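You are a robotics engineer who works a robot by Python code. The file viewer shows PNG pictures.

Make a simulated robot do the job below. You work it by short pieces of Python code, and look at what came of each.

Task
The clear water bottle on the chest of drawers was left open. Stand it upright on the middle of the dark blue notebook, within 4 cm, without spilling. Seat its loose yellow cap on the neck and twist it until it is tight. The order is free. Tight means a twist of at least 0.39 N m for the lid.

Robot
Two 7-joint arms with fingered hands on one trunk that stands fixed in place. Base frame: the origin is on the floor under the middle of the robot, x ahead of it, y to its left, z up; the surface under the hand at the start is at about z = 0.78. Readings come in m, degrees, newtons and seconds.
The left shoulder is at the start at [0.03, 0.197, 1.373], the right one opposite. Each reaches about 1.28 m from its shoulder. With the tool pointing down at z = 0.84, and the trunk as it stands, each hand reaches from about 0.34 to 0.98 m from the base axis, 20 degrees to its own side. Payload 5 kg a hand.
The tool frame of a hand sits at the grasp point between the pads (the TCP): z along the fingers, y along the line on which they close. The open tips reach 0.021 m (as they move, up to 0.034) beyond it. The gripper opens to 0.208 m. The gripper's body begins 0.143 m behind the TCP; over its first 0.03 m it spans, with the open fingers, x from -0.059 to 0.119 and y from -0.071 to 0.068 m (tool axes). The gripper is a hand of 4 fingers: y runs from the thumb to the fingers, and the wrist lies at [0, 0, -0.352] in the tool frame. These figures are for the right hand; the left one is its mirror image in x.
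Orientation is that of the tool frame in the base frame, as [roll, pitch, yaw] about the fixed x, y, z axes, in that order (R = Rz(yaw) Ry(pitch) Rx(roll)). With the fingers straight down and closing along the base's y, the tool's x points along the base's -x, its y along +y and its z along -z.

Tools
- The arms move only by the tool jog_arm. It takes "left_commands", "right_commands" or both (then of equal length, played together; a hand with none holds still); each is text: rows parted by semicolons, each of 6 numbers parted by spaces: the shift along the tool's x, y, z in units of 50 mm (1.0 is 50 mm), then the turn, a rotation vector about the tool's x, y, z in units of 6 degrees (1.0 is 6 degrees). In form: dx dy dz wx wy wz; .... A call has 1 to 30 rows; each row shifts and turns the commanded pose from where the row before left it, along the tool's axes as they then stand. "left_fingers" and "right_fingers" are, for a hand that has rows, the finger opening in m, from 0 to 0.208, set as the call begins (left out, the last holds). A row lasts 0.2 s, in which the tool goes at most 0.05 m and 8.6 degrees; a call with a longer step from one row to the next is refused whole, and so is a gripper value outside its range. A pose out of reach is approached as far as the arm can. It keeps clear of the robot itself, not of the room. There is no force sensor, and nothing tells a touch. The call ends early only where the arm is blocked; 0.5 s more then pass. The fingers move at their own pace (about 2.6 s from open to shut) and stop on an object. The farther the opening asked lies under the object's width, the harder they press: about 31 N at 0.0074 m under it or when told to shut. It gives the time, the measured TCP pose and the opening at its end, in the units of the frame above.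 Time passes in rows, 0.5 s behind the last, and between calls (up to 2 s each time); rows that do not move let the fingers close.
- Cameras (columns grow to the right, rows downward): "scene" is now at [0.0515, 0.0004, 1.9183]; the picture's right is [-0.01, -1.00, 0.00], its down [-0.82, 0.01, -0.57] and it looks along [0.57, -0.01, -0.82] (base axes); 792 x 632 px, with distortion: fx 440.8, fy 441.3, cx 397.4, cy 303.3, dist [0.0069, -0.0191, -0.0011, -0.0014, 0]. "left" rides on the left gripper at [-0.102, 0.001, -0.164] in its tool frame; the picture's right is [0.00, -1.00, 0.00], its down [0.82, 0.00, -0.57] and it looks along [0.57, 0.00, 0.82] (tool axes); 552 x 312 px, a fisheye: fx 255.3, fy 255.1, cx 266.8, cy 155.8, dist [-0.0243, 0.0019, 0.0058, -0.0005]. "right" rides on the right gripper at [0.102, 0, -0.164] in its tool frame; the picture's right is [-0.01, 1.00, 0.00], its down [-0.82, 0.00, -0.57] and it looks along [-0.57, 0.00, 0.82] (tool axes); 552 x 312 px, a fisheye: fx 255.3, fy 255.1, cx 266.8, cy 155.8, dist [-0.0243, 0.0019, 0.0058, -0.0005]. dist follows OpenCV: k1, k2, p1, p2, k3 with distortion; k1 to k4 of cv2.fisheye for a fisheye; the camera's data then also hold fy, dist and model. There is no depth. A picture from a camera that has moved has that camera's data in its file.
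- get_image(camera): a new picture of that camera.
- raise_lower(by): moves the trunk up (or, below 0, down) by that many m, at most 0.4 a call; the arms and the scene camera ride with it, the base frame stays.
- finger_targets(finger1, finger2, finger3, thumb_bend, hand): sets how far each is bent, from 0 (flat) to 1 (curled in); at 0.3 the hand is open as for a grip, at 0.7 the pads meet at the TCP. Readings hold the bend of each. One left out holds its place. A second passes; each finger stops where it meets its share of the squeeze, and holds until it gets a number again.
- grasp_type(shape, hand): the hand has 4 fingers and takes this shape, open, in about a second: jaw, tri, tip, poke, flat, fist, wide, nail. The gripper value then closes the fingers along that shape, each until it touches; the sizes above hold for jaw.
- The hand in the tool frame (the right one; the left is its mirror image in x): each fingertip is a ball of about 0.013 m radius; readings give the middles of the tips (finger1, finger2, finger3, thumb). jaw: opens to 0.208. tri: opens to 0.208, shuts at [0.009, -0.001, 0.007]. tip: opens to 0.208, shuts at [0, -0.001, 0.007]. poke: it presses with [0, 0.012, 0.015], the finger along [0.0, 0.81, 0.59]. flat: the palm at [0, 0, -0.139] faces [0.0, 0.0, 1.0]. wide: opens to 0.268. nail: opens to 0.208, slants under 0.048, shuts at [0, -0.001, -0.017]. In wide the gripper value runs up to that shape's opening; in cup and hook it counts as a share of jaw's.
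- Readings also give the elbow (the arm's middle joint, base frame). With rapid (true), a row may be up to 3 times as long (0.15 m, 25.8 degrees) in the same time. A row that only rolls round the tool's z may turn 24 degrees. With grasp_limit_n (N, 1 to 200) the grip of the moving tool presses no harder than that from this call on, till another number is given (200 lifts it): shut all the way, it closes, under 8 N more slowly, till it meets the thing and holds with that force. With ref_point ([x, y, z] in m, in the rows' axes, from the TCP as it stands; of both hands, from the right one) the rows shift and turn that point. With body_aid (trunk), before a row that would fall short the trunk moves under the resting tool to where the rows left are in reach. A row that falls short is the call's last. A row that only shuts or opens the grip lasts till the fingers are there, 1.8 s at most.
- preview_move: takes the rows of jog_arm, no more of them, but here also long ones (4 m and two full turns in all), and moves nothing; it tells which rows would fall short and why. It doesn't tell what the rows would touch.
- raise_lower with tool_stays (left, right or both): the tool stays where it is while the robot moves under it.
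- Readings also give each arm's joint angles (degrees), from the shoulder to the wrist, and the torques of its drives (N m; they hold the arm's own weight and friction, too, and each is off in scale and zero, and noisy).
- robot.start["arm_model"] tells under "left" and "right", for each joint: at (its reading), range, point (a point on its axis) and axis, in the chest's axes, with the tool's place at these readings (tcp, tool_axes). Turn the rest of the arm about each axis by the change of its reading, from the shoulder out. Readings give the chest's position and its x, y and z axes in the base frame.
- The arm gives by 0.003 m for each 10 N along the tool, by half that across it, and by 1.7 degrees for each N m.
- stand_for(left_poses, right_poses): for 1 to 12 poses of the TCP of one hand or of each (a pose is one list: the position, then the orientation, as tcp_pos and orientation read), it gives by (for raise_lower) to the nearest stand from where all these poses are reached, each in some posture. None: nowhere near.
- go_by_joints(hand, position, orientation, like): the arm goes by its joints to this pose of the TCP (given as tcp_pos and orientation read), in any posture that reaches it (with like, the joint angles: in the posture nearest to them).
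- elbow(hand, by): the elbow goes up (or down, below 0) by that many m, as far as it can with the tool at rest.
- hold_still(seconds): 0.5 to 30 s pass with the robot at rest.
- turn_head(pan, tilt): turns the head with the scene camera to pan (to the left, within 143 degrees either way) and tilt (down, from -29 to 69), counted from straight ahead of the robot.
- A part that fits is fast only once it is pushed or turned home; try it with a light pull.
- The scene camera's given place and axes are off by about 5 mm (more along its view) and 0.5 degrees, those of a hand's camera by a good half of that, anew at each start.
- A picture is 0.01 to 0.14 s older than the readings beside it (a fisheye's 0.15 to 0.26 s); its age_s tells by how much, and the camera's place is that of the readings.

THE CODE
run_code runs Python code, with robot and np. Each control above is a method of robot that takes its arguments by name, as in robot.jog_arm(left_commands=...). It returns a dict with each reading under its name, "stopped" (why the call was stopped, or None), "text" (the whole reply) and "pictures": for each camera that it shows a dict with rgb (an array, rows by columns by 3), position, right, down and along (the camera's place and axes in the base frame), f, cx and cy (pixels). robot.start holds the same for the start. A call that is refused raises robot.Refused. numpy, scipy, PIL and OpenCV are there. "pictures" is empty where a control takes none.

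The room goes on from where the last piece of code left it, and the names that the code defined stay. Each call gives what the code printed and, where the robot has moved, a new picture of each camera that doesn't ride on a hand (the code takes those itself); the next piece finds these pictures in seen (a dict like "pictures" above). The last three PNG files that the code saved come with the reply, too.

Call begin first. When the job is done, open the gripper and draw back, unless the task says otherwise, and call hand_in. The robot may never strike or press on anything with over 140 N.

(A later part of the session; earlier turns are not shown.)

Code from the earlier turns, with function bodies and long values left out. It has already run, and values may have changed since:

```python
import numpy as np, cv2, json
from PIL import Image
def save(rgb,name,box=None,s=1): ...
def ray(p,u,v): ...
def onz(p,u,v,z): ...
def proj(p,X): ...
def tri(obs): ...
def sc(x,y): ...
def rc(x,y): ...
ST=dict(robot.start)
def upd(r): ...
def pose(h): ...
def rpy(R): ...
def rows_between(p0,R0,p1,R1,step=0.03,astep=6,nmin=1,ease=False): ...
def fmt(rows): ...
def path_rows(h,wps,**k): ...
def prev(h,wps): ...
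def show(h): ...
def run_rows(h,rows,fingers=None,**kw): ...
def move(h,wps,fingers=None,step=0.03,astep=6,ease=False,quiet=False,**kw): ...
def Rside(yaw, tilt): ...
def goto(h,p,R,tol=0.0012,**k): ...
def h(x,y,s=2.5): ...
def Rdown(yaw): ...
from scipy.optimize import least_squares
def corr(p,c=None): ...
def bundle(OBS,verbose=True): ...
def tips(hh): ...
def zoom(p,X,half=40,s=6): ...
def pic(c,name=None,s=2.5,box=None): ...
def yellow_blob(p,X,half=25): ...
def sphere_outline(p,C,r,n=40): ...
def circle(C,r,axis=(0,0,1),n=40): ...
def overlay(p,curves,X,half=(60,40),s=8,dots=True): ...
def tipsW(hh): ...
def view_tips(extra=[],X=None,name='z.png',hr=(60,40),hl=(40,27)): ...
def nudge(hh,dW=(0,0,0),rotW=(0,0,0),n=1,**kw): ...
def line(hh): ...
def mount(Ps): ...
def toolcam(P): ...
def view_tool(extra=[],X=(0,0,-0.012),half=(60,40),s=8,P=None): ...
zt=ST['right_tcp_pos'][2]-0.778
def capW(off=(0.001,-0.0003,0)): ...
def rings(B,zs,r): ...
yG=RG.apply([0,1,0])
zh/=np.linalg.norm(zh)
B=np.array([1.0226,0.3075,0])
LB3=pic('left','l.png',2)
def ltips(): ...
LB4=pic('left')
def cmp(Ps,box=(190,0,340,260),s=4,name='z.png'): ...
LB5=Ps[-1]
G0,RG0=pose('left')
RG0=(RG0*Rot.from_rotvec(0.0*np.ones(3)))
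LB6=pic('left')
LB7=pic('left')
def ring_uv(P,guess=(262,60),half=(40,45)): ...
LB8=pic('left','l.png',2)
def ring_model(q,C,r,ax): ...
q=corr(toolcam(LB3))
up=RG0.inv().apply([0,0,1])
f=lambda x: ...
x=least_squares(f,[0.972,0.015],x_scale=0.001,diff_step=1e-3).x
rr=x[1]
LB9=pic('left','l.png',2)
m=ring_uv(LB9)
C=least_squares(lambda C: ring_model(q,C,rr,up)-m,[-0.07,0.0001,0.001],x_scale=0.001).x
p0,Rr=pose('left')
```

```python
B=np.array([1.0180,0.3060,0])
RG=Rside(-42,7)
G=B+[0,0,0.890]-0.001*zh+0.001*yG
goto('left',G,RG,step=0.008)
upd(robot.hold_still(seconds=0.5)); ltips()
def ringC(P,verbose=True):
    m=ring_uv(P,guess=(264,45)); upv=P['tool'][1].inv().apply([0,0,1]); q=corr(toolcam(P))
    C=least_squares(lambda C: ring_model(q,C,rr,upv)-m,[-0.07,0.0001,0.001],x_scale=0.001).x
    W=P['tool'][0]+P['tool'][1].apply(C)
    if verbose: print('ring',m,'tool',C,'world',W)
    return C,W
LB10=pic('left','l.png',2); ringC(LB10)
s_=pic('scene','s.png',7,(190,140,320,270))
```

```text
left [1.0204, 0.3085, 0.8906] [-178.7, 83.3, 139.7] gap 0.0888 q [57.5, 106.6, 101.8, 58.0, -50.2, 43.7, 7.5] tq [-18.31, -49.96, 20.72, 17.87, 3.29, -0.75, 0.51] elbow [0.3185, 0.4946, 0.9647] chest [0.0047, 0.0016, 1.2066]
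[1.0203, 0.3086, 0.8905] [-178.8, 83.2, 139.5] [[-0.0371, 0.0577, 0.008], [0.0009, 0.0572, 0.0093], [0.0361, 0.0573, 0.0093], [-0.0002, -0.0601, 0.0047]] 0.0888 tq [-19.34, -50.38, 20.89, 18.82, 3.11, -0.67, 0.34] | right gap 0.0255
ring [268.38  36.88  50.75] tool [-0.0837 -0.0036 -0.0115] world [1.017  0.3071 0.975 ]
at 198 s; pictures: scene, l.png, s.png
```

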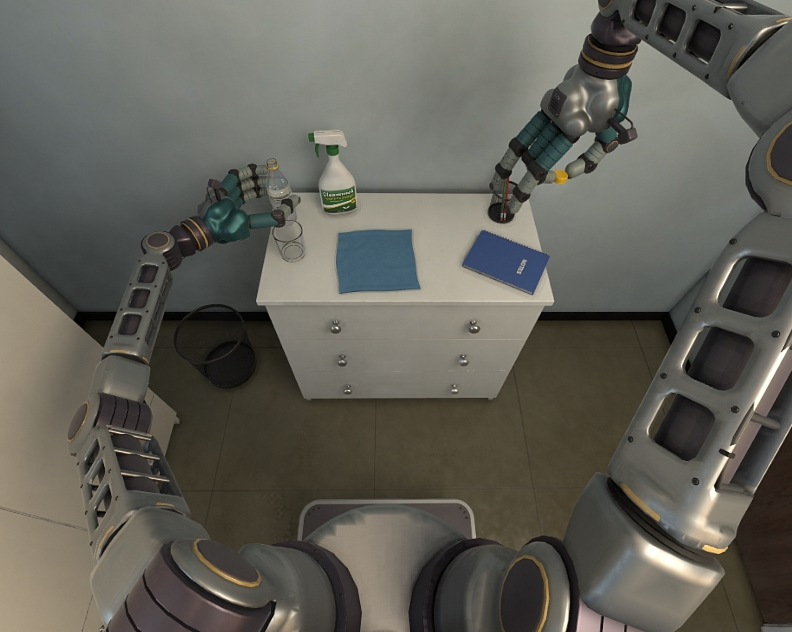

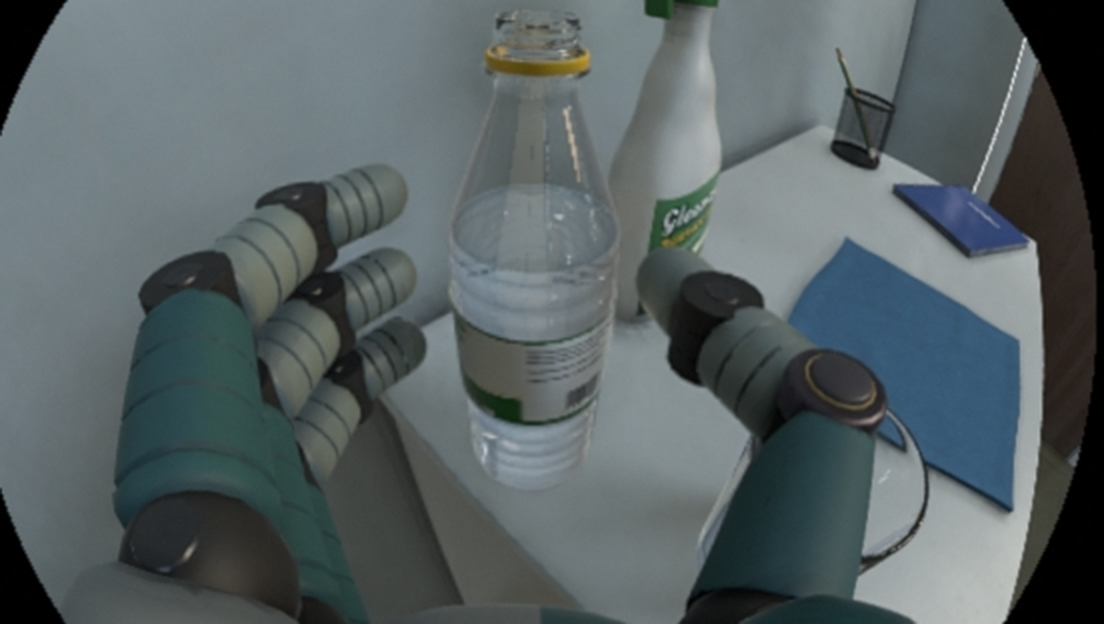

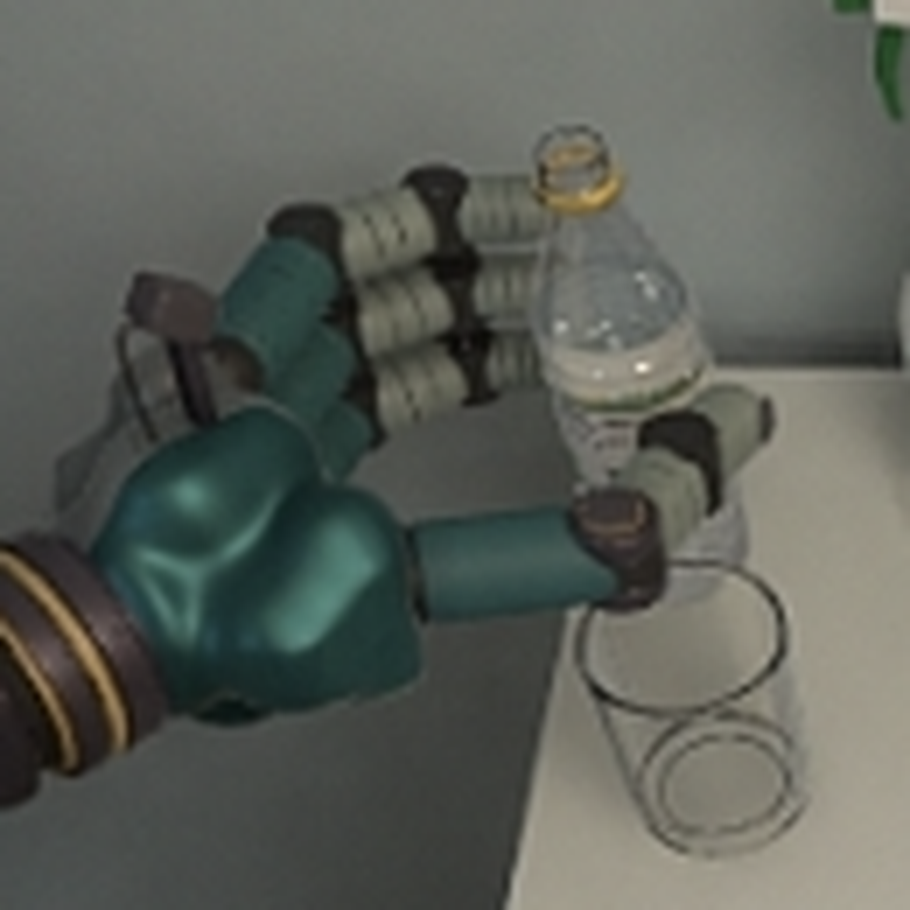

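```python
nudge('left',-0.002*yG)
upd(robot.jog_arm(left_commands='0 0 0 0 0 0',left_fingers=0.074,grasp_limit_n=4)); ringC(pic('left'))
upd(robot.jog_arm(left_commands='0 0 0 0 0 0',left_fingers=0.0,grasp_limit_n=4)); upd(robot.hold_still(seconds=0.8)); ltips(); P1=pic('left'); ringC(P1)
upd(robot.jog_arm(left_commands='0 0 0 0 0 0',grasp_limit_n=14)); upd(robot.hold_still(seconds=1.0)); ltips(); ringC(pic('left'))
upd(robot.jog_arm(left_commands='0 0 0 0 0 0',grasp_limit_n=28)); upd(robot.hold_still(seconds=1.0)); ltips(); P2=pic('left'); ringC(P2)
G0,RG0=pose('left')
for i in range(2):
    nudge('left',[0,0,0.004],n=2); ltips(); P3=pic('left'); ringC(P3)
cmp([P1,P2,P3],box=(170,0,360,260),s=3)
```

```text
ring [265.38  36.22  50.75] tool [-0.084  -0.0018 -0.0114] world [1.0164 0.3059 0.9751]
[1.0186, 0.3061, 0.8903] [-179.1, 83.2, 139.2] [[-0.037, 0.0368, 0.0073], [-0.0006, 0.0395, 0.008], [0.0369, 0.0413, 0.0081], [0.0004, -0.0455, 0.0061]] 0.057 tq [-18.71, -50.17, 20.98, 19.2, 3.35, -0.41, 0.43] | right gap 0.0255
ring [266.    36.34  50.  ] tool [-0.0837 -0.0021 -0.009 ] world [1.018  0.304  0.9744]
[1.0186, 0.306, 0.8903] [-179.5, 83.1, 138.7] [[-0.0368, 0.0346, 0.008], [0.0002, 0.0393, 0.0099], [0.0365, 0.0387, 0.008], [-0.0001, -0.0451, 0.0053]] 0.0554 tq [-18.42, -50.32, 20.55, 17.87, 3.31, -0.69, 0.41] | right gap 0.0255
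ring [265.88  36.62  49.75] tool [-0.0834 -0.0021 -0.0082] world [1.0186 0.3033 0.9741]
[1.0185, 0.306, 0.8903] [-179.2, 83.1, 139.0] [[-0.0371, 0.0345, 0.0074], [-0.0004, 0.0379, 0.0077], [0.0375, 0.0381, 0.0077], [0.0001, -0.0421, 0.004]] 0.0538 tq [-17.81, -50.88, 20.91, 18.04, 3.25, -0.76, 0.48] | right gap 0.0255
ring [265.38  36.88  48.75] tool [-0.0828 -0.0017 -0.005 ] world [1.0211 0.3015 0.9731]
[1.0176, 0.3079, 0.8931] [-178.9, 83.1, 139.5] [[-0.0371, 0.0345, 0.0074], [-0.0004, 0.0379, 0.0077], [0.0375, 0.0381, 0.0077], [0.0001, -0.0421, 0.004]] 0.0536 tq [-19.84, -53.22, 23.46, 19.96, 4.13, -1.1, 0.39] | right gap 0.0255
ring [265.12  37.72  49.75] tool [-0.0828 -0.0016 -0.0084] world [1.0178 0.3058 0.9763]
[1.0183, 0.3078, 0.8987] [-178.7, 83.2, 139.5] [[-0.0371, 0.0345, 0.0074], [-0.0004, 0.0379, 0.0077], [0.0375, 0.0381, 0.0077], [0.0001, -0.0421, 0.004]] 0.0536 tq [-20.03, -53.01, 23.59, 20.51, 3.96, -1.09, 0.49] | right gap 0.0255
ring [265.    37.58  49.5 ] tool [-0.0827 -0.0015 -0.0076] world [1.0191 0.3053 0.9817]
at 207 s; pictures: scene, z.png
```

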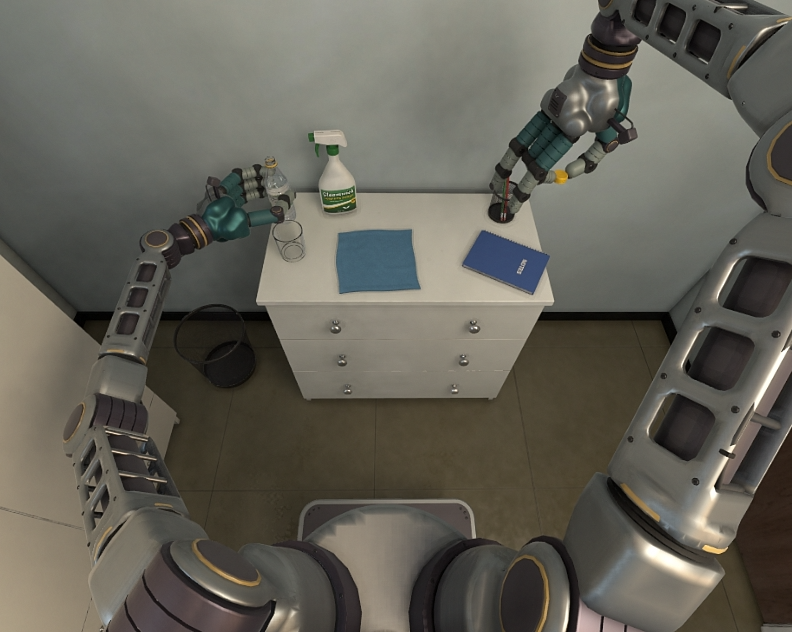

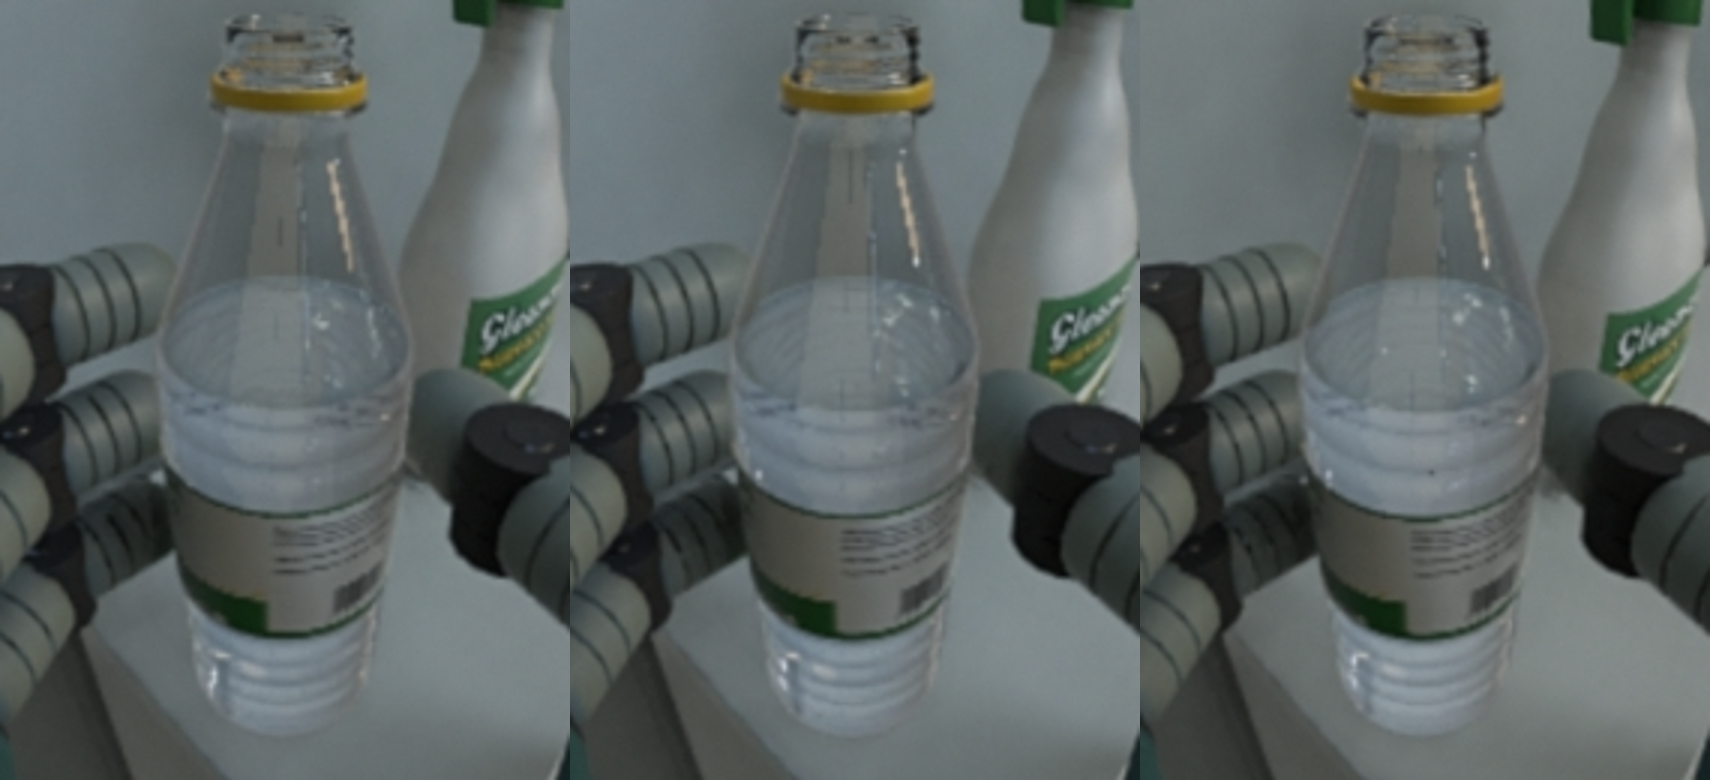

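```python
NB=np.array([0.8534,-0.3349,0.0])
goto('right',[0.82,-0.42,1.12],Rdown(135),step=0.025,astep=7)
W=[(G0+[-0.008,0,0.122],RG0),([0.88,0.24,G0[2]+0.122],RG0),([0.86,-0.02,G0[2]+0.122],RG0),([0.855,-0.14,G0[2]+0.05],RG0),([0.854,-0.333,G0[2]+0.04],RG0),([0.854,-0.333,G0[2]+0.01],RG0)]
r=prev('left',W)
if 'every row is in reach' in r['text']:
    for w in W[:3]:
        move('left',[w],step=0.02,ease=True); ringC(pic('left'))
    print('tilt',np.degrees((pose('left')[1]*RG0.inv()).as_rotvec()))
    pic('left','l.png',2)
```

```text
right [0.8195, -0.4202, 1.1186] [179.8, -0.1, 134.7] gap 0.0255 q [13.9, 41.5, 10.9, 54.7, -27.1, 82.7, -47.4] tq [-21.68, -61.21, 6.54, -14.53, -0.08, 0.33, -0.01] elbow [0.3706, -0.3769, 1.4918] chest [0.0052, 0.0015, 1.2063]
every row is in reach
left fingertips at the last pose, as now bent (base frame): [[0.885, -0.316, 0.934], [0.884, -0.31, 0.898], [0.88, -0.307, 0.861], [0.827, -0.368, 0.898]]
left [1.011, 0.305, 1.0116] [-177.8, 83.0, 140.1] gap 0.0537 q [59.9, 97.7, 99.3, 69.0, -51.9, 39.4, 21.8] tq [-19.9, -52.32, 28.25, 17.05, 3.67, -2.54, 0.29] elbow [0.3055, 0.5434, 1.0219] chest [0.0053, -0.0003, 1.2062]
ring [264.75  37.6   49.  ] tool [-0.0825 -0.0014 -0.006 ] world [1.0134 0.3015 1.0942]
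left [0.8803, 0.2397, 1.014] [179.2, 82.7, 137.3] gap 0.0537 q [75.0, 94.1, 89.0, 99.1, -60.3, 24.1, 37.5] tq [-15.76, -40.72, 32.79, 14.35, 1.78, -4.15, 0.35] elbow [0.1937, 0.6059, 1.0208] chest [0.0063, 0.0007, 1.2051]
ring [265.5   37.16  49.5 ] tool [-0.0831 -0.0018 -0.0075] world [0.8813 0.2361 1.0974]
left [0.8622, -0.0193, 1.0117] [-179.5, 82.8, 138.9] gap 0.0538 q [47.5, 68.2, 52.8, 112.3, -43.7, -25.3, 45.8] tq [-18.1, -41.22, 31.52, 1.94, -2.46, -4.71, 0.35] elbow [0.3611, 0.5422, 1.2426] chest [0.0051, -0.0002, 1.2059]
ring [266.    38.53  50.  ] tool [-0.0825 -0.0022 -0.0093] world [ 0.8617 -0.0216  1.0947]
tilt [0.2248 0.2021 0.1977]
at 221 s; pictures: scene, l.png
```

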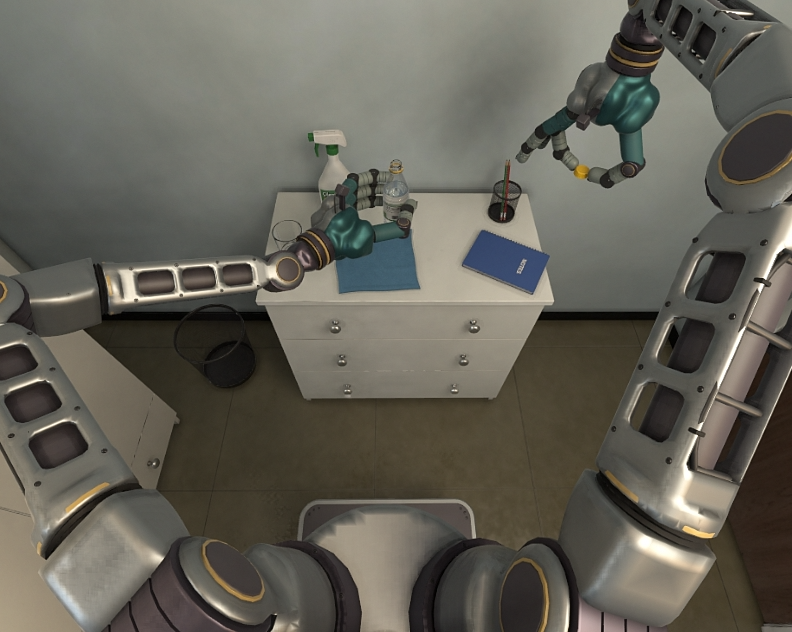

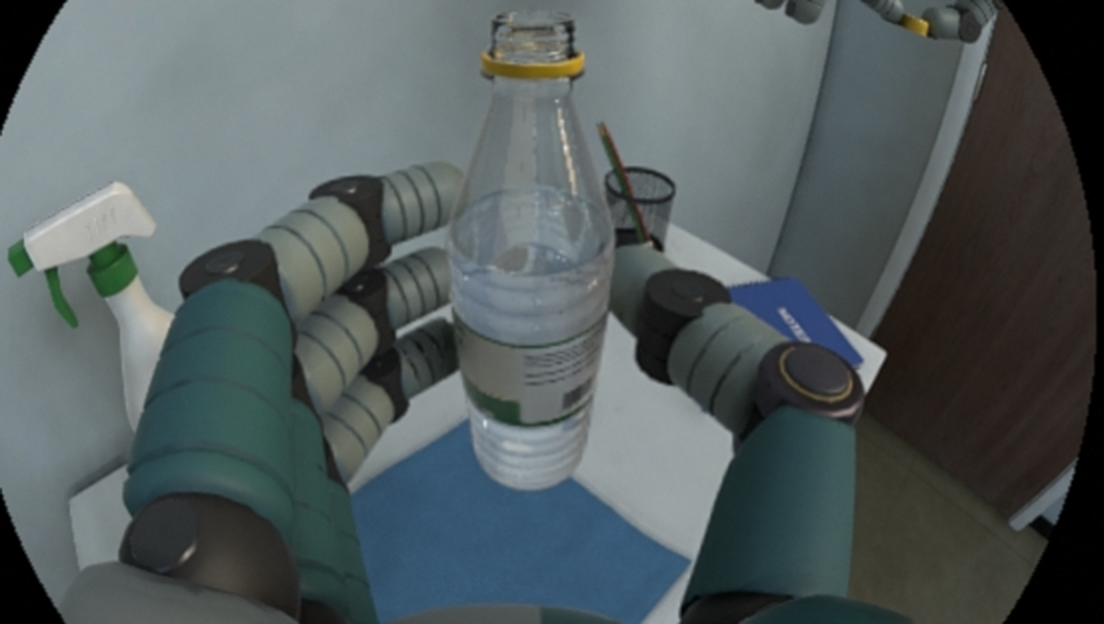

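```python
move('left',[W[3]],step=0.02,ease=True)
move('left',[W[4]],step=0.02,ease=True)
goto('left',[0.854,-0.333,G0[2]+0.021],RG0,step=0.008)
upd(robot.hold_still(seconds=0.5)); ltips(); P=pic('left','l.png',2); ringC(P)
print('tilt',np.degrees((pose('left')[1]*RG0.inv()).as_rotvec()))
im2,a=view_tool([circle([0,0,zt-0.013],.015),circle([0,0,zt],.015)],s=8,half=(60,30)); Image.fromarray(im2).save('c.png')
s_=pic('scene','s.png',5,(400,150,600,330))
```

```text
left [0.8556, -0.1415, 0.941] [-179.4, 83.5, 138.9] gap 0.0538 q [35.0, 77.5, 45.4, 108.4, -37.6, -36.6, 38.0] tq [-19.77, -43.99, 30.79, 3.74, -3.57, -4.28, 0.29] elbow [0.4321, 0.4527, 1.191] chest [0.0064, -0.0019, 1.2056]
left [0.8523, -0.3343, 0.9309] [-179.4, 83.4, 138.9] gap 0.0538 q [15.3, 86.2, 44.1, 97.7, -24.3, -44.7, 31.0] tq [-20.75, -47.68, 31.14, 2.03, -4.37, -3.31, 0.41] elbow [0.5, 0.2908, 1.1717] chest [0.0052, -0.0021, 1.2051]
left [0.8548, -0.3332, 0.9101] [179.0, 83.3, 137.4] gap 0.0538 q [15.4, 88.0, 43.5, 96.1, -26.0, -44.6, 31.5] tq [-20.38, -49.32, 31.42, 2.47, -4.42, -3.89, 0.27] elbow [0.4972, 0.2862, 1.159] chest [0.0052, -0.0022, 1.2051]
[0.8555, -0.3325, 0.9099] [178.9, 83.1, 137.4] [[-0.0359, 0.0328, 0.0071], [-0.0004, 0.0379, 0.0077], [0.0375, 0.0381, 0.0077], [0.0002, -0.0443, 0.0053]] 0.0538 tq [-20.4, -47.77, 31.41, 2.36, -4.41, -3.8, 0.35] | right gap 0.0255
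ring [265.88  39.12  50.25] tool [-0.0822 -0.0021 -0.0102] world [ 0.8538 -0.334   0.9927]
tilt [ 0.1702 -0.1521  0.2862]
at 231 s; pictures: scene, l.png, c.png, s.png
```

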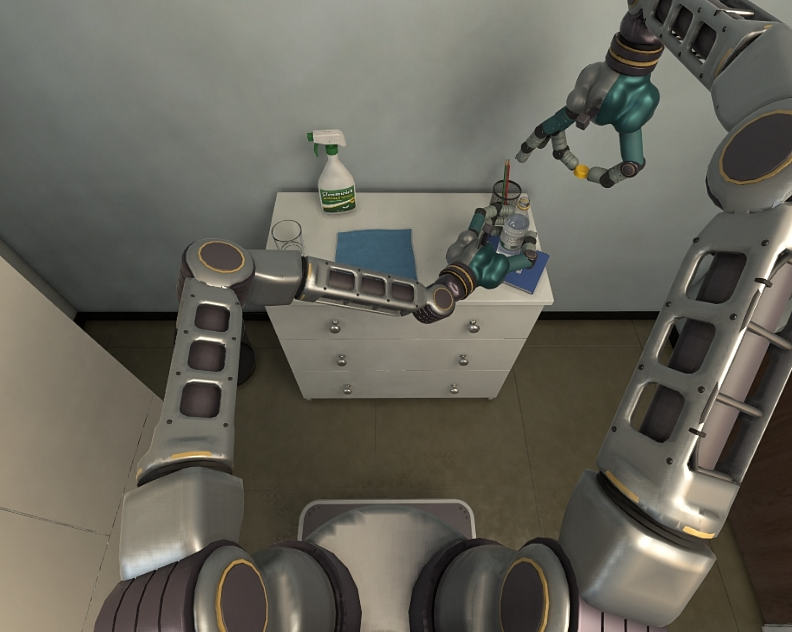

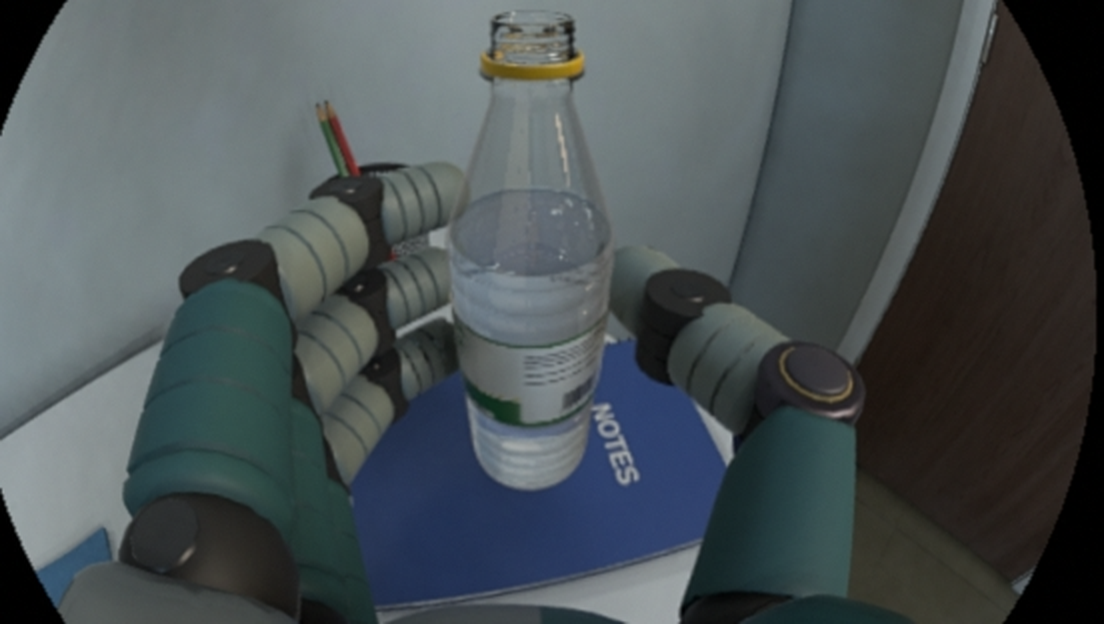

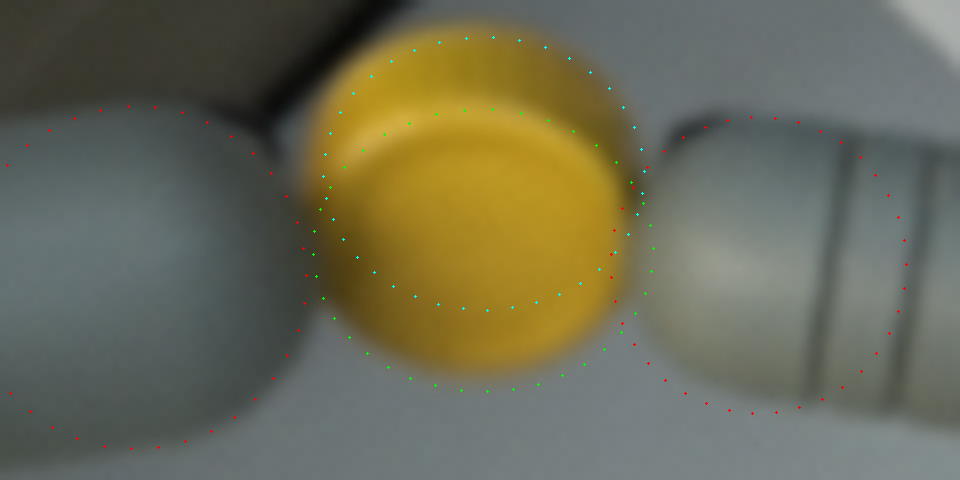

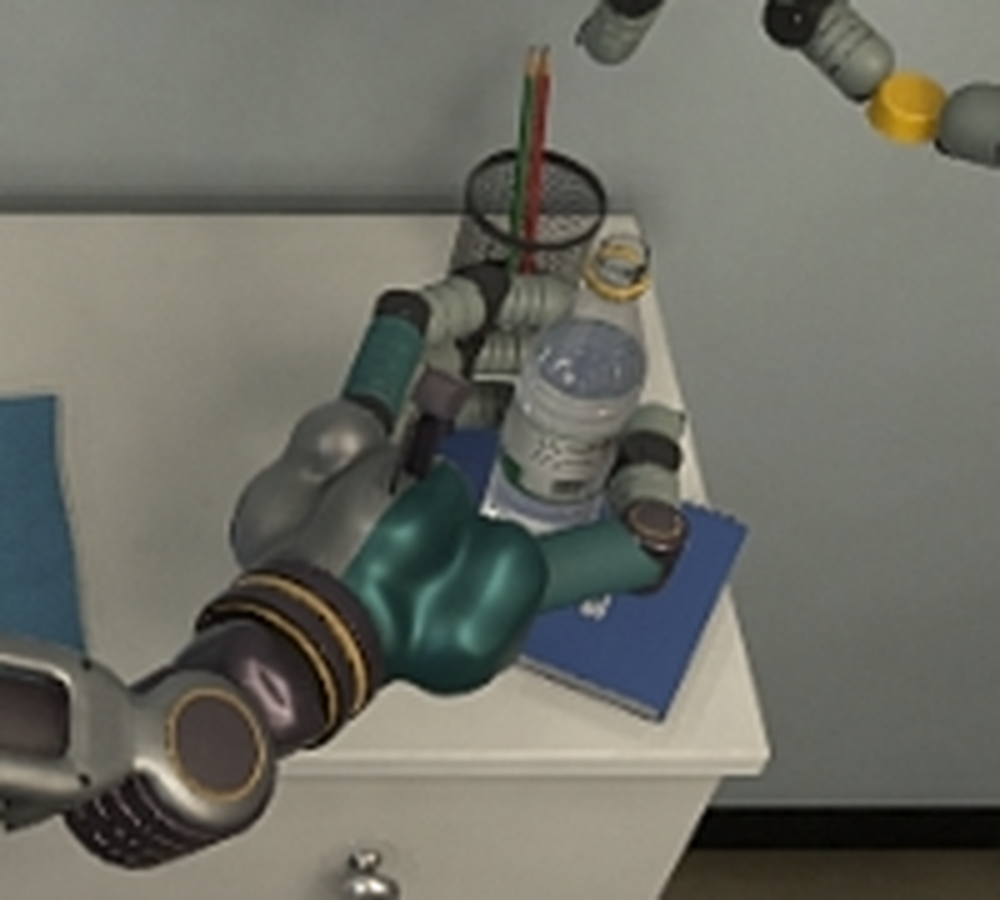

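```python
def ltq(): print(ST['left_tcp_pos'],ST['left_orientation'],'tq',ST['left_joint torques'])
nudge('left',[0,0,-0.003]); ltq()
for i in range(9):
    nudge('left',[0,0,-0.001]); ltq()
    t=ST['left_joint torques']
    if t[4]+t[5]>-6.7: break
upd(robot.hold_still(seconds=0.5)); ltq(); ringC(pic('left'))
```

```text
[0.8543, -0.3327, 0.9077] [178.7, 83.2, 137.3] tq [-20.3, -47.08, 31.49, 2.75, -4.37, -3.71, 0.46]
[0.8541, -0.3338, 0.9066] [178.7, 83.2, 137.2] tq [-19.44, -46.63, 31.31, 2.93, -4.44, -3.74, 0.48]
[0.8548, -0.3324, 0.907] [178.7, 83.2, 137.2] tq [-19.77, -47.84, 31.15, 4.33, -4.47, -3.67, 0.35]
[0.8545, -0.3353, 0.9041] [178.7, 83.2, 137.2] tq [-20.9, -47.79, 31.36, 3.17, -4.37, -3.78, 0.39]
[0.8528, -0.333, 0.9038] [178.7, 83.2, 137.2] tq [-20.11, -47.7, 31.71, 3.75, -4.39, -3.65, 0.43]
[0.8552, -0.3331, 0.9032] [178.7, 83.2, 137.3] tq [-20.14, -46.98, 30.55, 2.78, -4.43, -3.41, 0.4]
[0.8553, -0.3334, 0.9029] [178.8, 83.2, 137.2] tq [-18.79, -44.94, 28.07, 2.52, -3.65, -2.91, 0.53]
[0.8553, -0.3334, 0.9028] [178.8, 83.2, 137.2] tq [-18.32, -45.06, 26.77, 2.84, -3.02, -2.34, 0.39]
ring [265.88  38.34  49.75] tool [-0.0824 -0.0021 -0.0085] world [ 0.8548 -0.336   0.9856]
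at 235 s; pictures: scene
```

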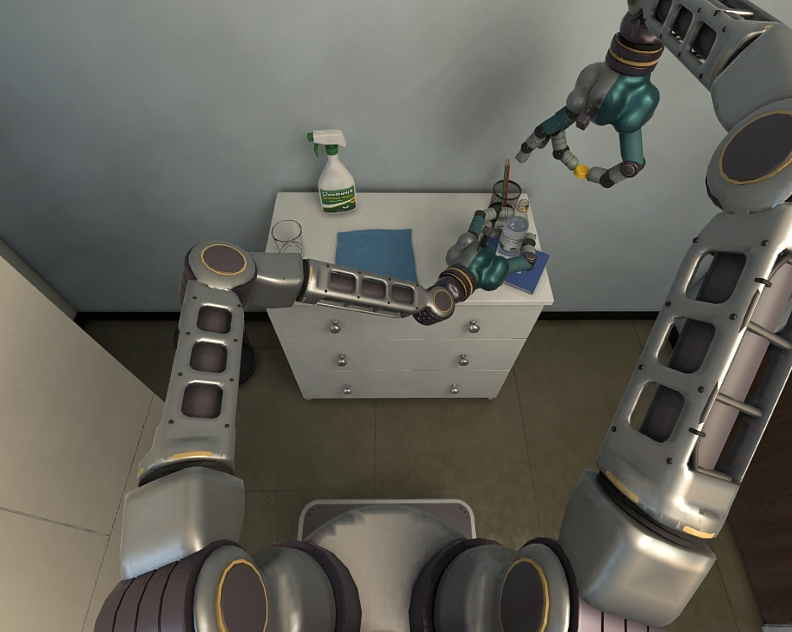

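```python
N0=np.array([0.8548,-0.3355,1.001])
NV=[]
for yaw in (205,125,40):
    goto('right',N0+[0,0,0.088],Rdown(yaw),step=0.02,astep=8)
    upd(robot.hold_still(seconds=0.6)); NV.append(pic('right'))
ims=[overlay(P,[circle(N0,0.0125),circle(N0-[0,0,0.0135],0.0153)],N0,half=(30,30),s=10) for P in NV]
Image.fromarray(np.hstack(ims)).save('z.png'); save(NV[1]['rgb'],'r.png',None,2)
```

```text
right [0.8541, -0.3361, 1.0902] [180.0, 0.0, -154.9] gap 0.0255 q [12.6, 47.6, 21.4, 52.4, -36.0, 83.9, -108.4] tq [-24.5, -62.44, 6.88, -14.08, 0.04, 0.67, -0.24] elbow [0.4039, -0.3623, 1.4584] chest [0.0049, -0.0017, 1.2051]
right [0.8551, -0.3362, 1.0884] [179.9, 0.0, 124.9] gap 0.0255 q [7.4, 46.7, 9.1, 52.3, -27.0, 81.6, -31.9] tq [-26.32, -63.08, 5.93, -15.96, -0.16, 0.41, -0.1] elbow [0.4025, -0.3363, 1.472] chest [0.0048, -0.0017, 1.2054]
right [0.8564, -0.3335, 1.0899] [179.9, 0.1, 39.8] gap 0.0255 q [0.0, 46.7, -6.9, 52.2, -15.5, 79.8, 48.1] tq [-24.48, -62.58, 3.6, -16.95, -0.29, 0.45, -0.07] elbow [0.4064, -0.3039, 1.4813] chest [0.0048, -0.0013, 1.207]
at 249 s; pictures: scene, z.png, r.png
```

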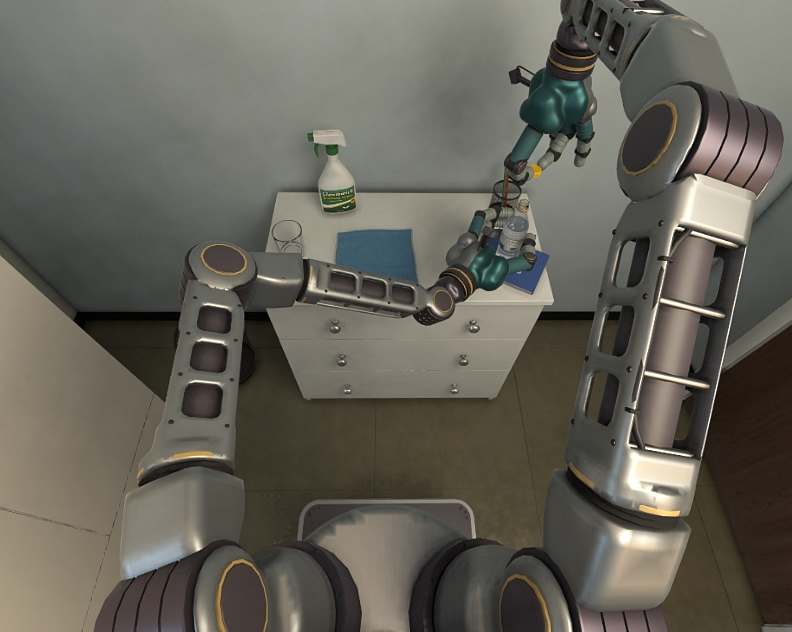

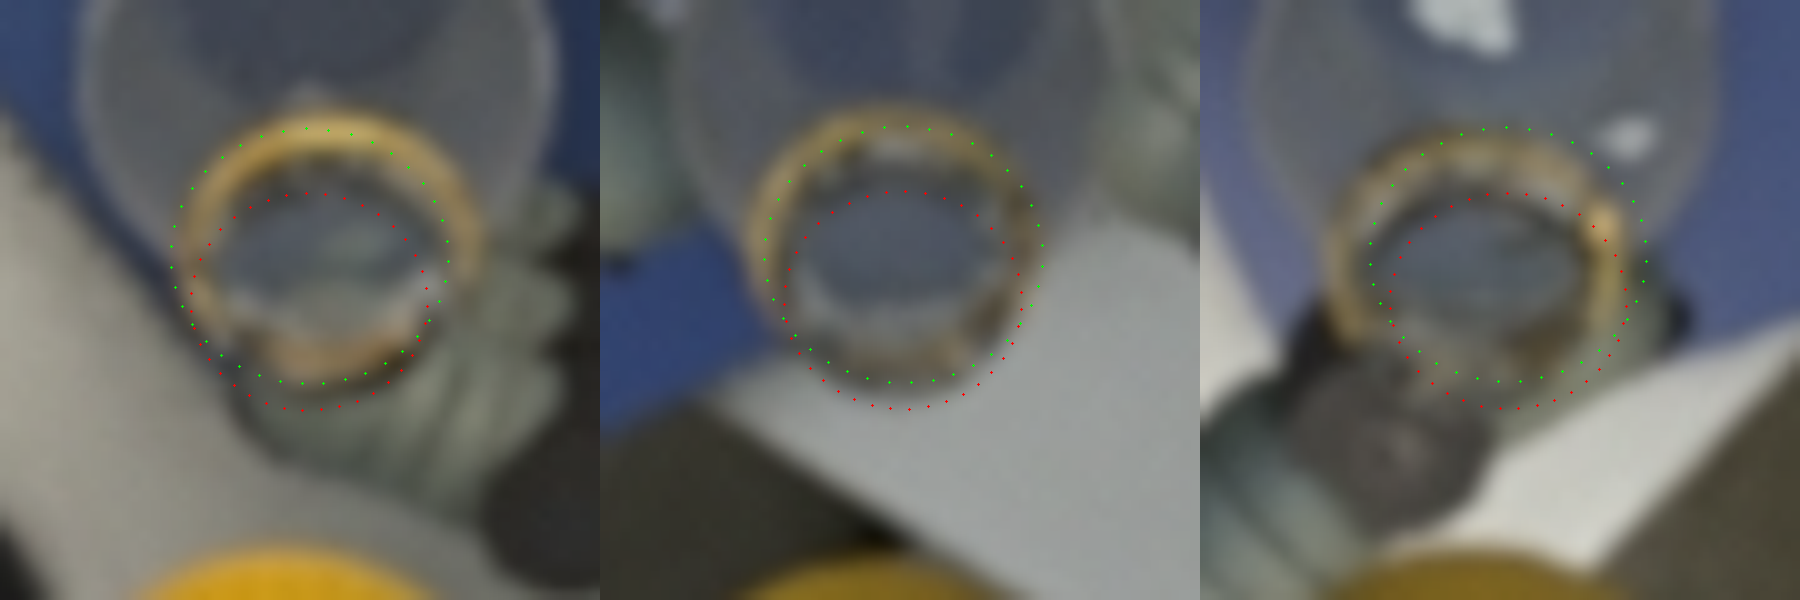

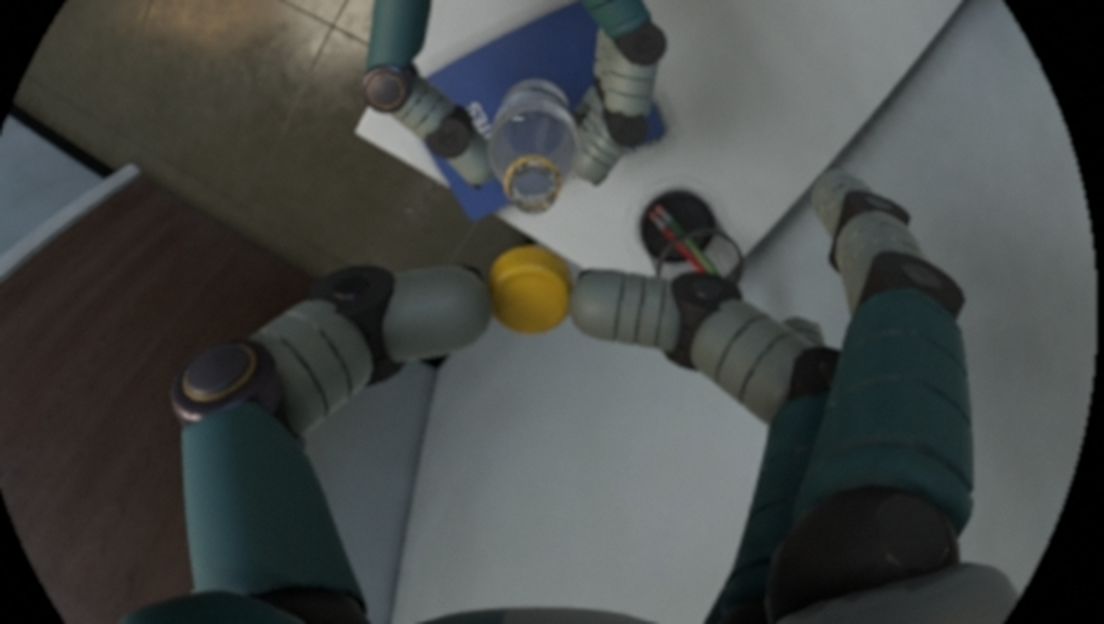

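```python
N=np.array([0.8526,-0.3336,1.002])
capoff=np.array([0.0015,-0.0005,0])
def tcp_for(yaw,z,off=None):
    p=N-Rdown(yaw).apply(capoff if off is None else off); p[2]=z; return p
goto('right',tcp_for(130,1.085),Rdown(130),step=0.02,astep=8)
goto('right',tcp_for(130,1.045),Rdown(130),step=0.012,tol=0.001)
upd(robot.hold_still(seconds=0.6)); a1=pic('right')
goto('right',tcp_for(130,1.006),Rdown(130),step=0.008,tol=0.001)
upd(robot.hold_still(seconds=0.6)); line('right')
def crop(P,box,s): return np.array(Image.fromarray(P['rgb']).crop(box).resize(((box[2]-box[0])*s,(box[3]-box[1])*s),Image.BICUBIC))
def look(name='z.png'):
    a=pic('right');b=pic('left')
    Image.fromarray(np.hstack([crop(b,(206,0,326,80),8),crop(a,(206,100,326,180),8)])).save(name); return a,b
a,b=look(); Image.fromarray(crop(a1,(206,80,326,180),8)).save('r.png')
s_=pic('scene','s.png',5,(420,100,620,300))
```

```text
right [0.8532, -0.3345, 1.0852] [179.8, -0.1, 130.2] gap 0.0255 q [7.9, 46.4, 9.8, 53.7, -27.5, 80.7, -36.7] tq [-25.28, -63.04, 5.28, -14.97, 0.1, 0.27, -0.2] elbow [0.4034, -0.34, 1.4755] chest [0.0048, -0.0014, 1.2074]
right [0.8522, -0.3366, 1.0463] [179.8, -0.1, 129.9] gap 0.0255 q [8.8, 47.1, 9.3, 57.0, -27.5, 76.6, -35.9] tq [-22.6, -63.75, 5.64, -15.19, -0.14, 0.12, -0.15] elbow [0.4071, -0.3435, 1.465] chest [0.0047, -0.0016, 1.2074]
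right [0.8529, -0.3335, 1.0074] [-179.7, 0.1, 129.9] gap 0.0255 q [9.1, 48.6, 8.5, 59.1, -28.1, 73.1, -35.0] tq [-24.29, -62.1, 6.06, -15.62, -0.06, 0.48, 0.03] elbow [0.4129, -0.3469, 1.4558] chest [0.0047, -0.0013, 1.2074]
[0.8531, -0.3337, 1.0072] [-179.7, 0.0, 129.9] tq [-23.49, -63.31, 5.95, -14.49, -0.21, 0.24, -0.11] tips [0.0003, 0.0242, -0.0159] [0.0002, -0.0304, -0.0177] gap 0.0255
at 258 s; pictures: scene, z.png, r.png, s.png
```

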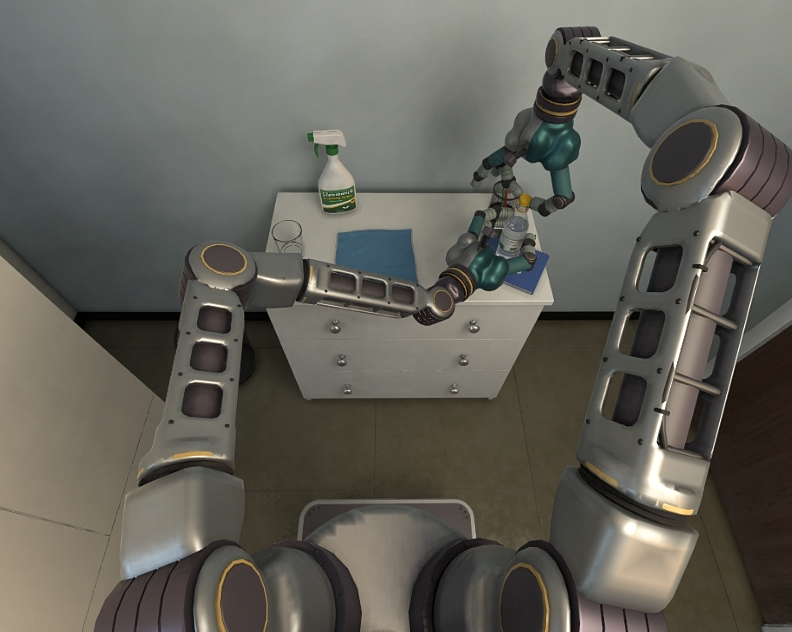

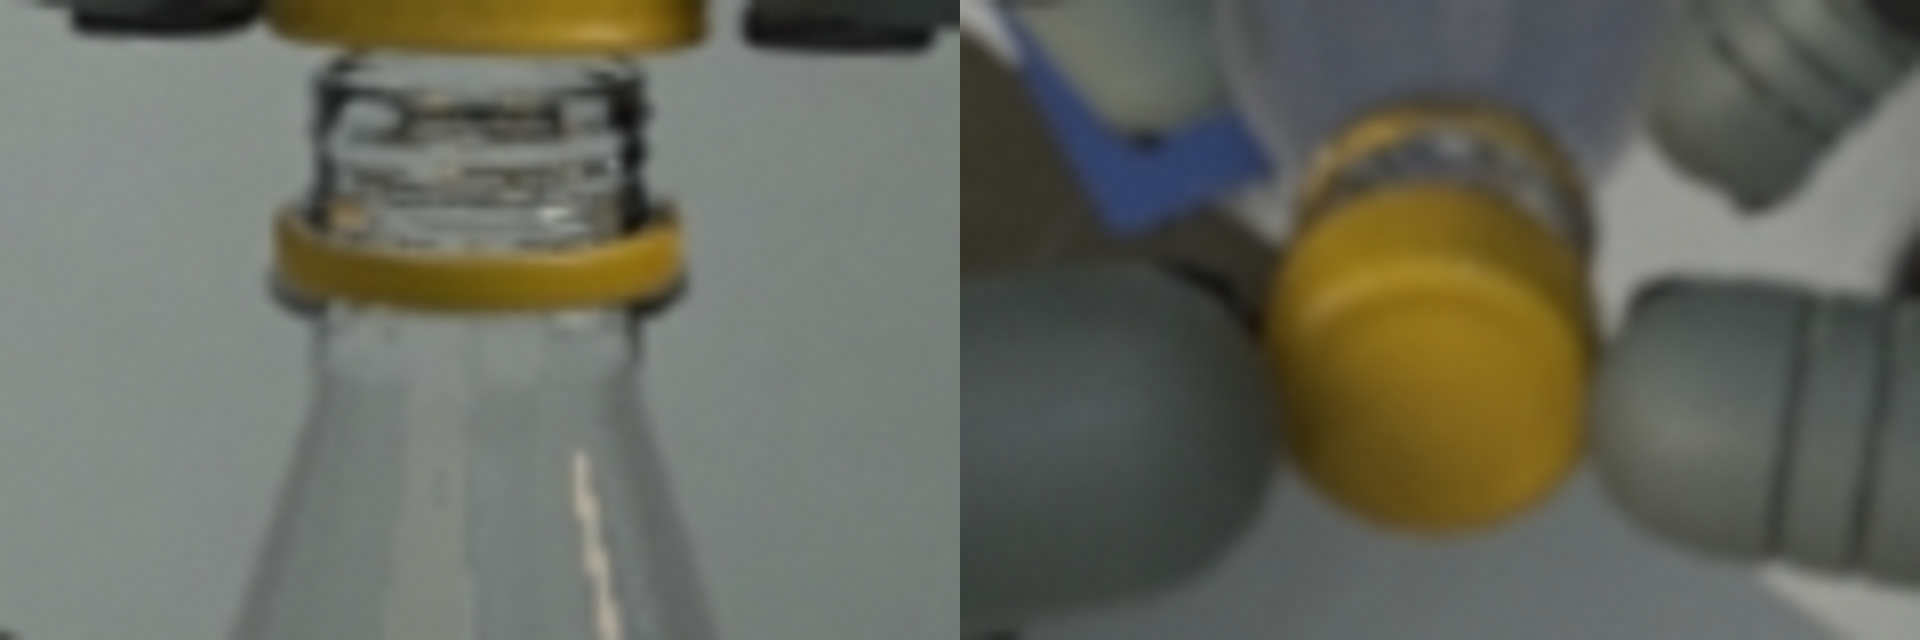

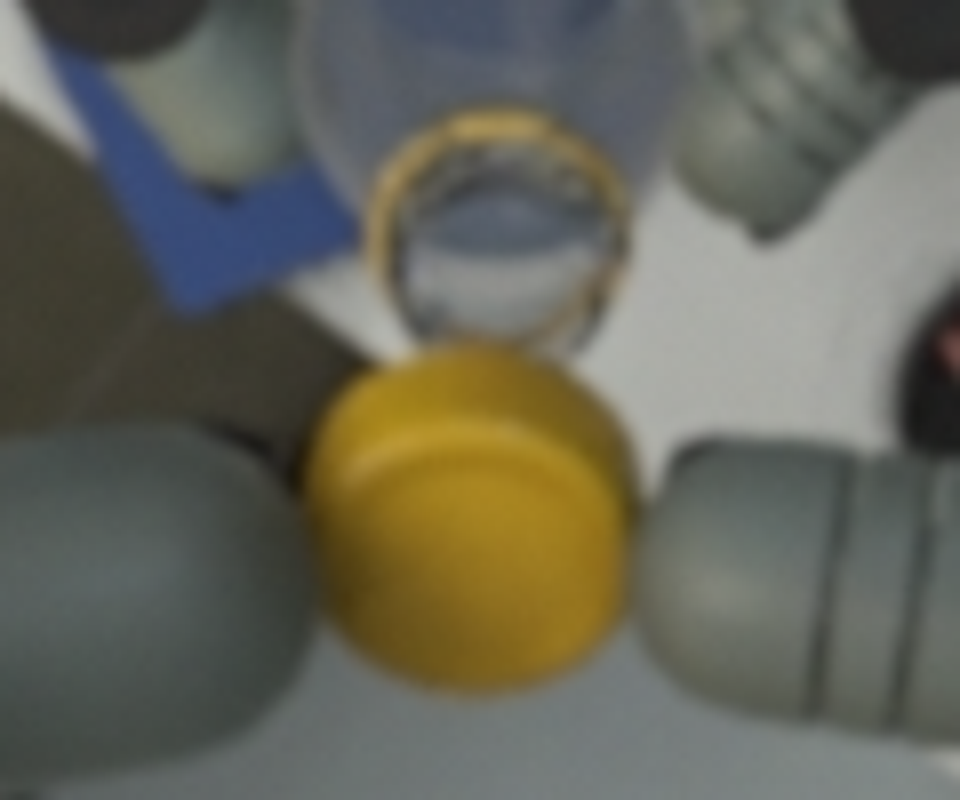

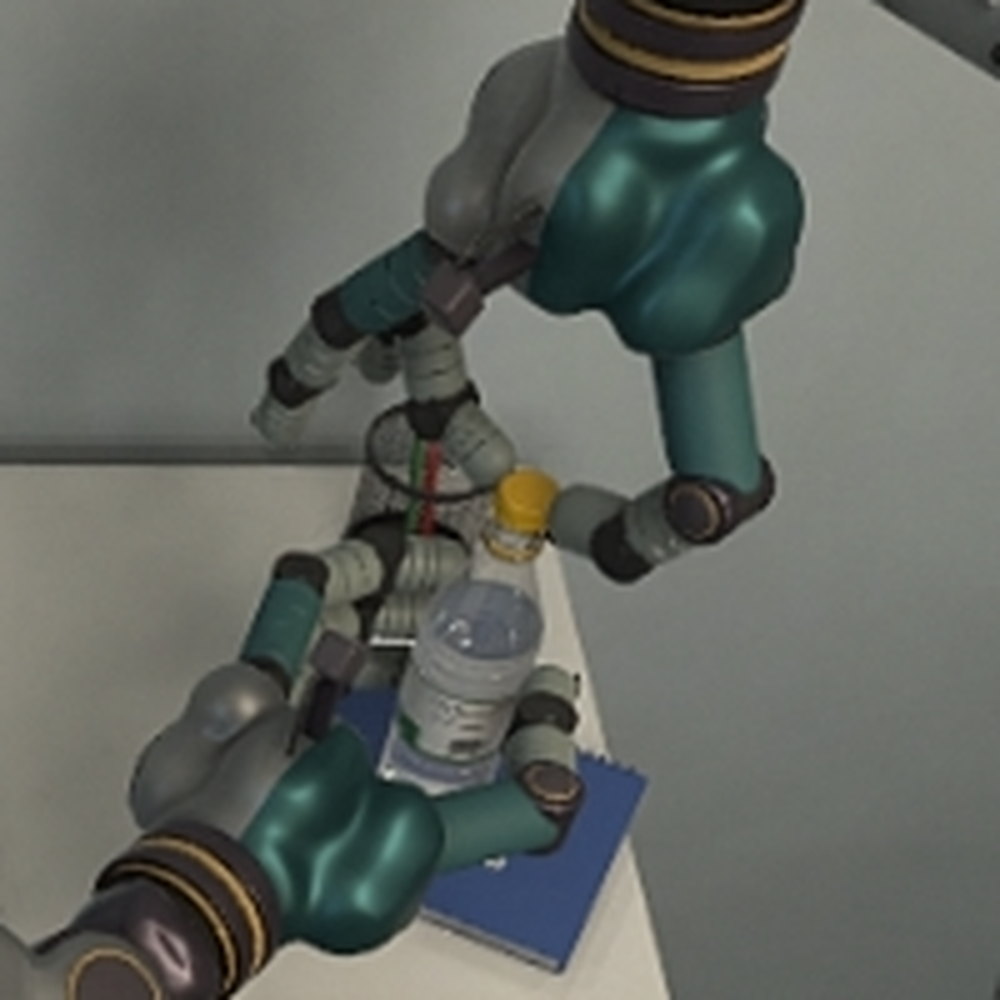

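```python
yv=pose('right')[1].apply([0,1,0])
nudge('right',0.0009*yv+[0,0,-0.003],n=2); line('right')
ims=[]
def strip():
    b=pic('left'); a=pic('right'); return np.hstack([crop(b,(216,0,316,50),6),crop(a,(216,105,316,175),6)[60:360]])
upd(robot.hold_still(seconds=0.5)); ims.append(strip())
for i in range(3):
    nudge('right',[0,0,-0.0016]); line('right'); print('   left tq',ST['left_joint torques']); ims.append(strip())
    if ST['right_joint torques'][1]>-59.5: break
Image.fromarray(np.vstack(ims)).save('z.png')
```

```text
[0.8553, -0.3336, 1.0044] [-179.6, 0.0, 129.9] tq [-24.59, -63.89, 5.39, -15.9, 0.05, 0.17, -0.02] tips [0.0003, 0.0242, -0.0159] [0.0002, -0.0304, -0.0177] gap 0.0255
[0.8556, -0.3336, 1.0014] [-179.6, 0.0, 129.9] tq [-23.94, -64.5, 6.25, -14.39, 0.08, 0.21, -0.08] tips [0.0003, 0.0242, -0.0159] [0.0002, -0.0304, -0.0177] gap 0.0255
   left tq [-17.95, -43.73, 25.44, 3.23, -2.75, -2.21, 0.43]
[0.8549, -0.3331, 1.0005] [-179.6, 0.1, 129.9] tq [-25.49, -64.64, 5.89, -15.12, -0.11, 0.15, -0.08] tips [0.0003, 0.0242, -0.0159] [0.0002, -0.0304, -0.0177] gap 0.0255
   left tq [-18.0, -42.97, 24.92, 4.04, -2.82, -2.16, 0.39]
[0.8554, -0.334, 0.9999] [-179.6, 0.0, 129.9] tq [-23.63, -63.92, 6.59, -15.56, -0.12, 0.25, 0.0] tips [0.0003, 0.0242, -0.0159] [0.0002, -0.0304, -0.0177] gap 0.0255
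   left tq [-17.93, -43.82, 25.84, 3.31, -2.91, -2.26, 0.51]
at 261 s; pictures: scene, z.png
```

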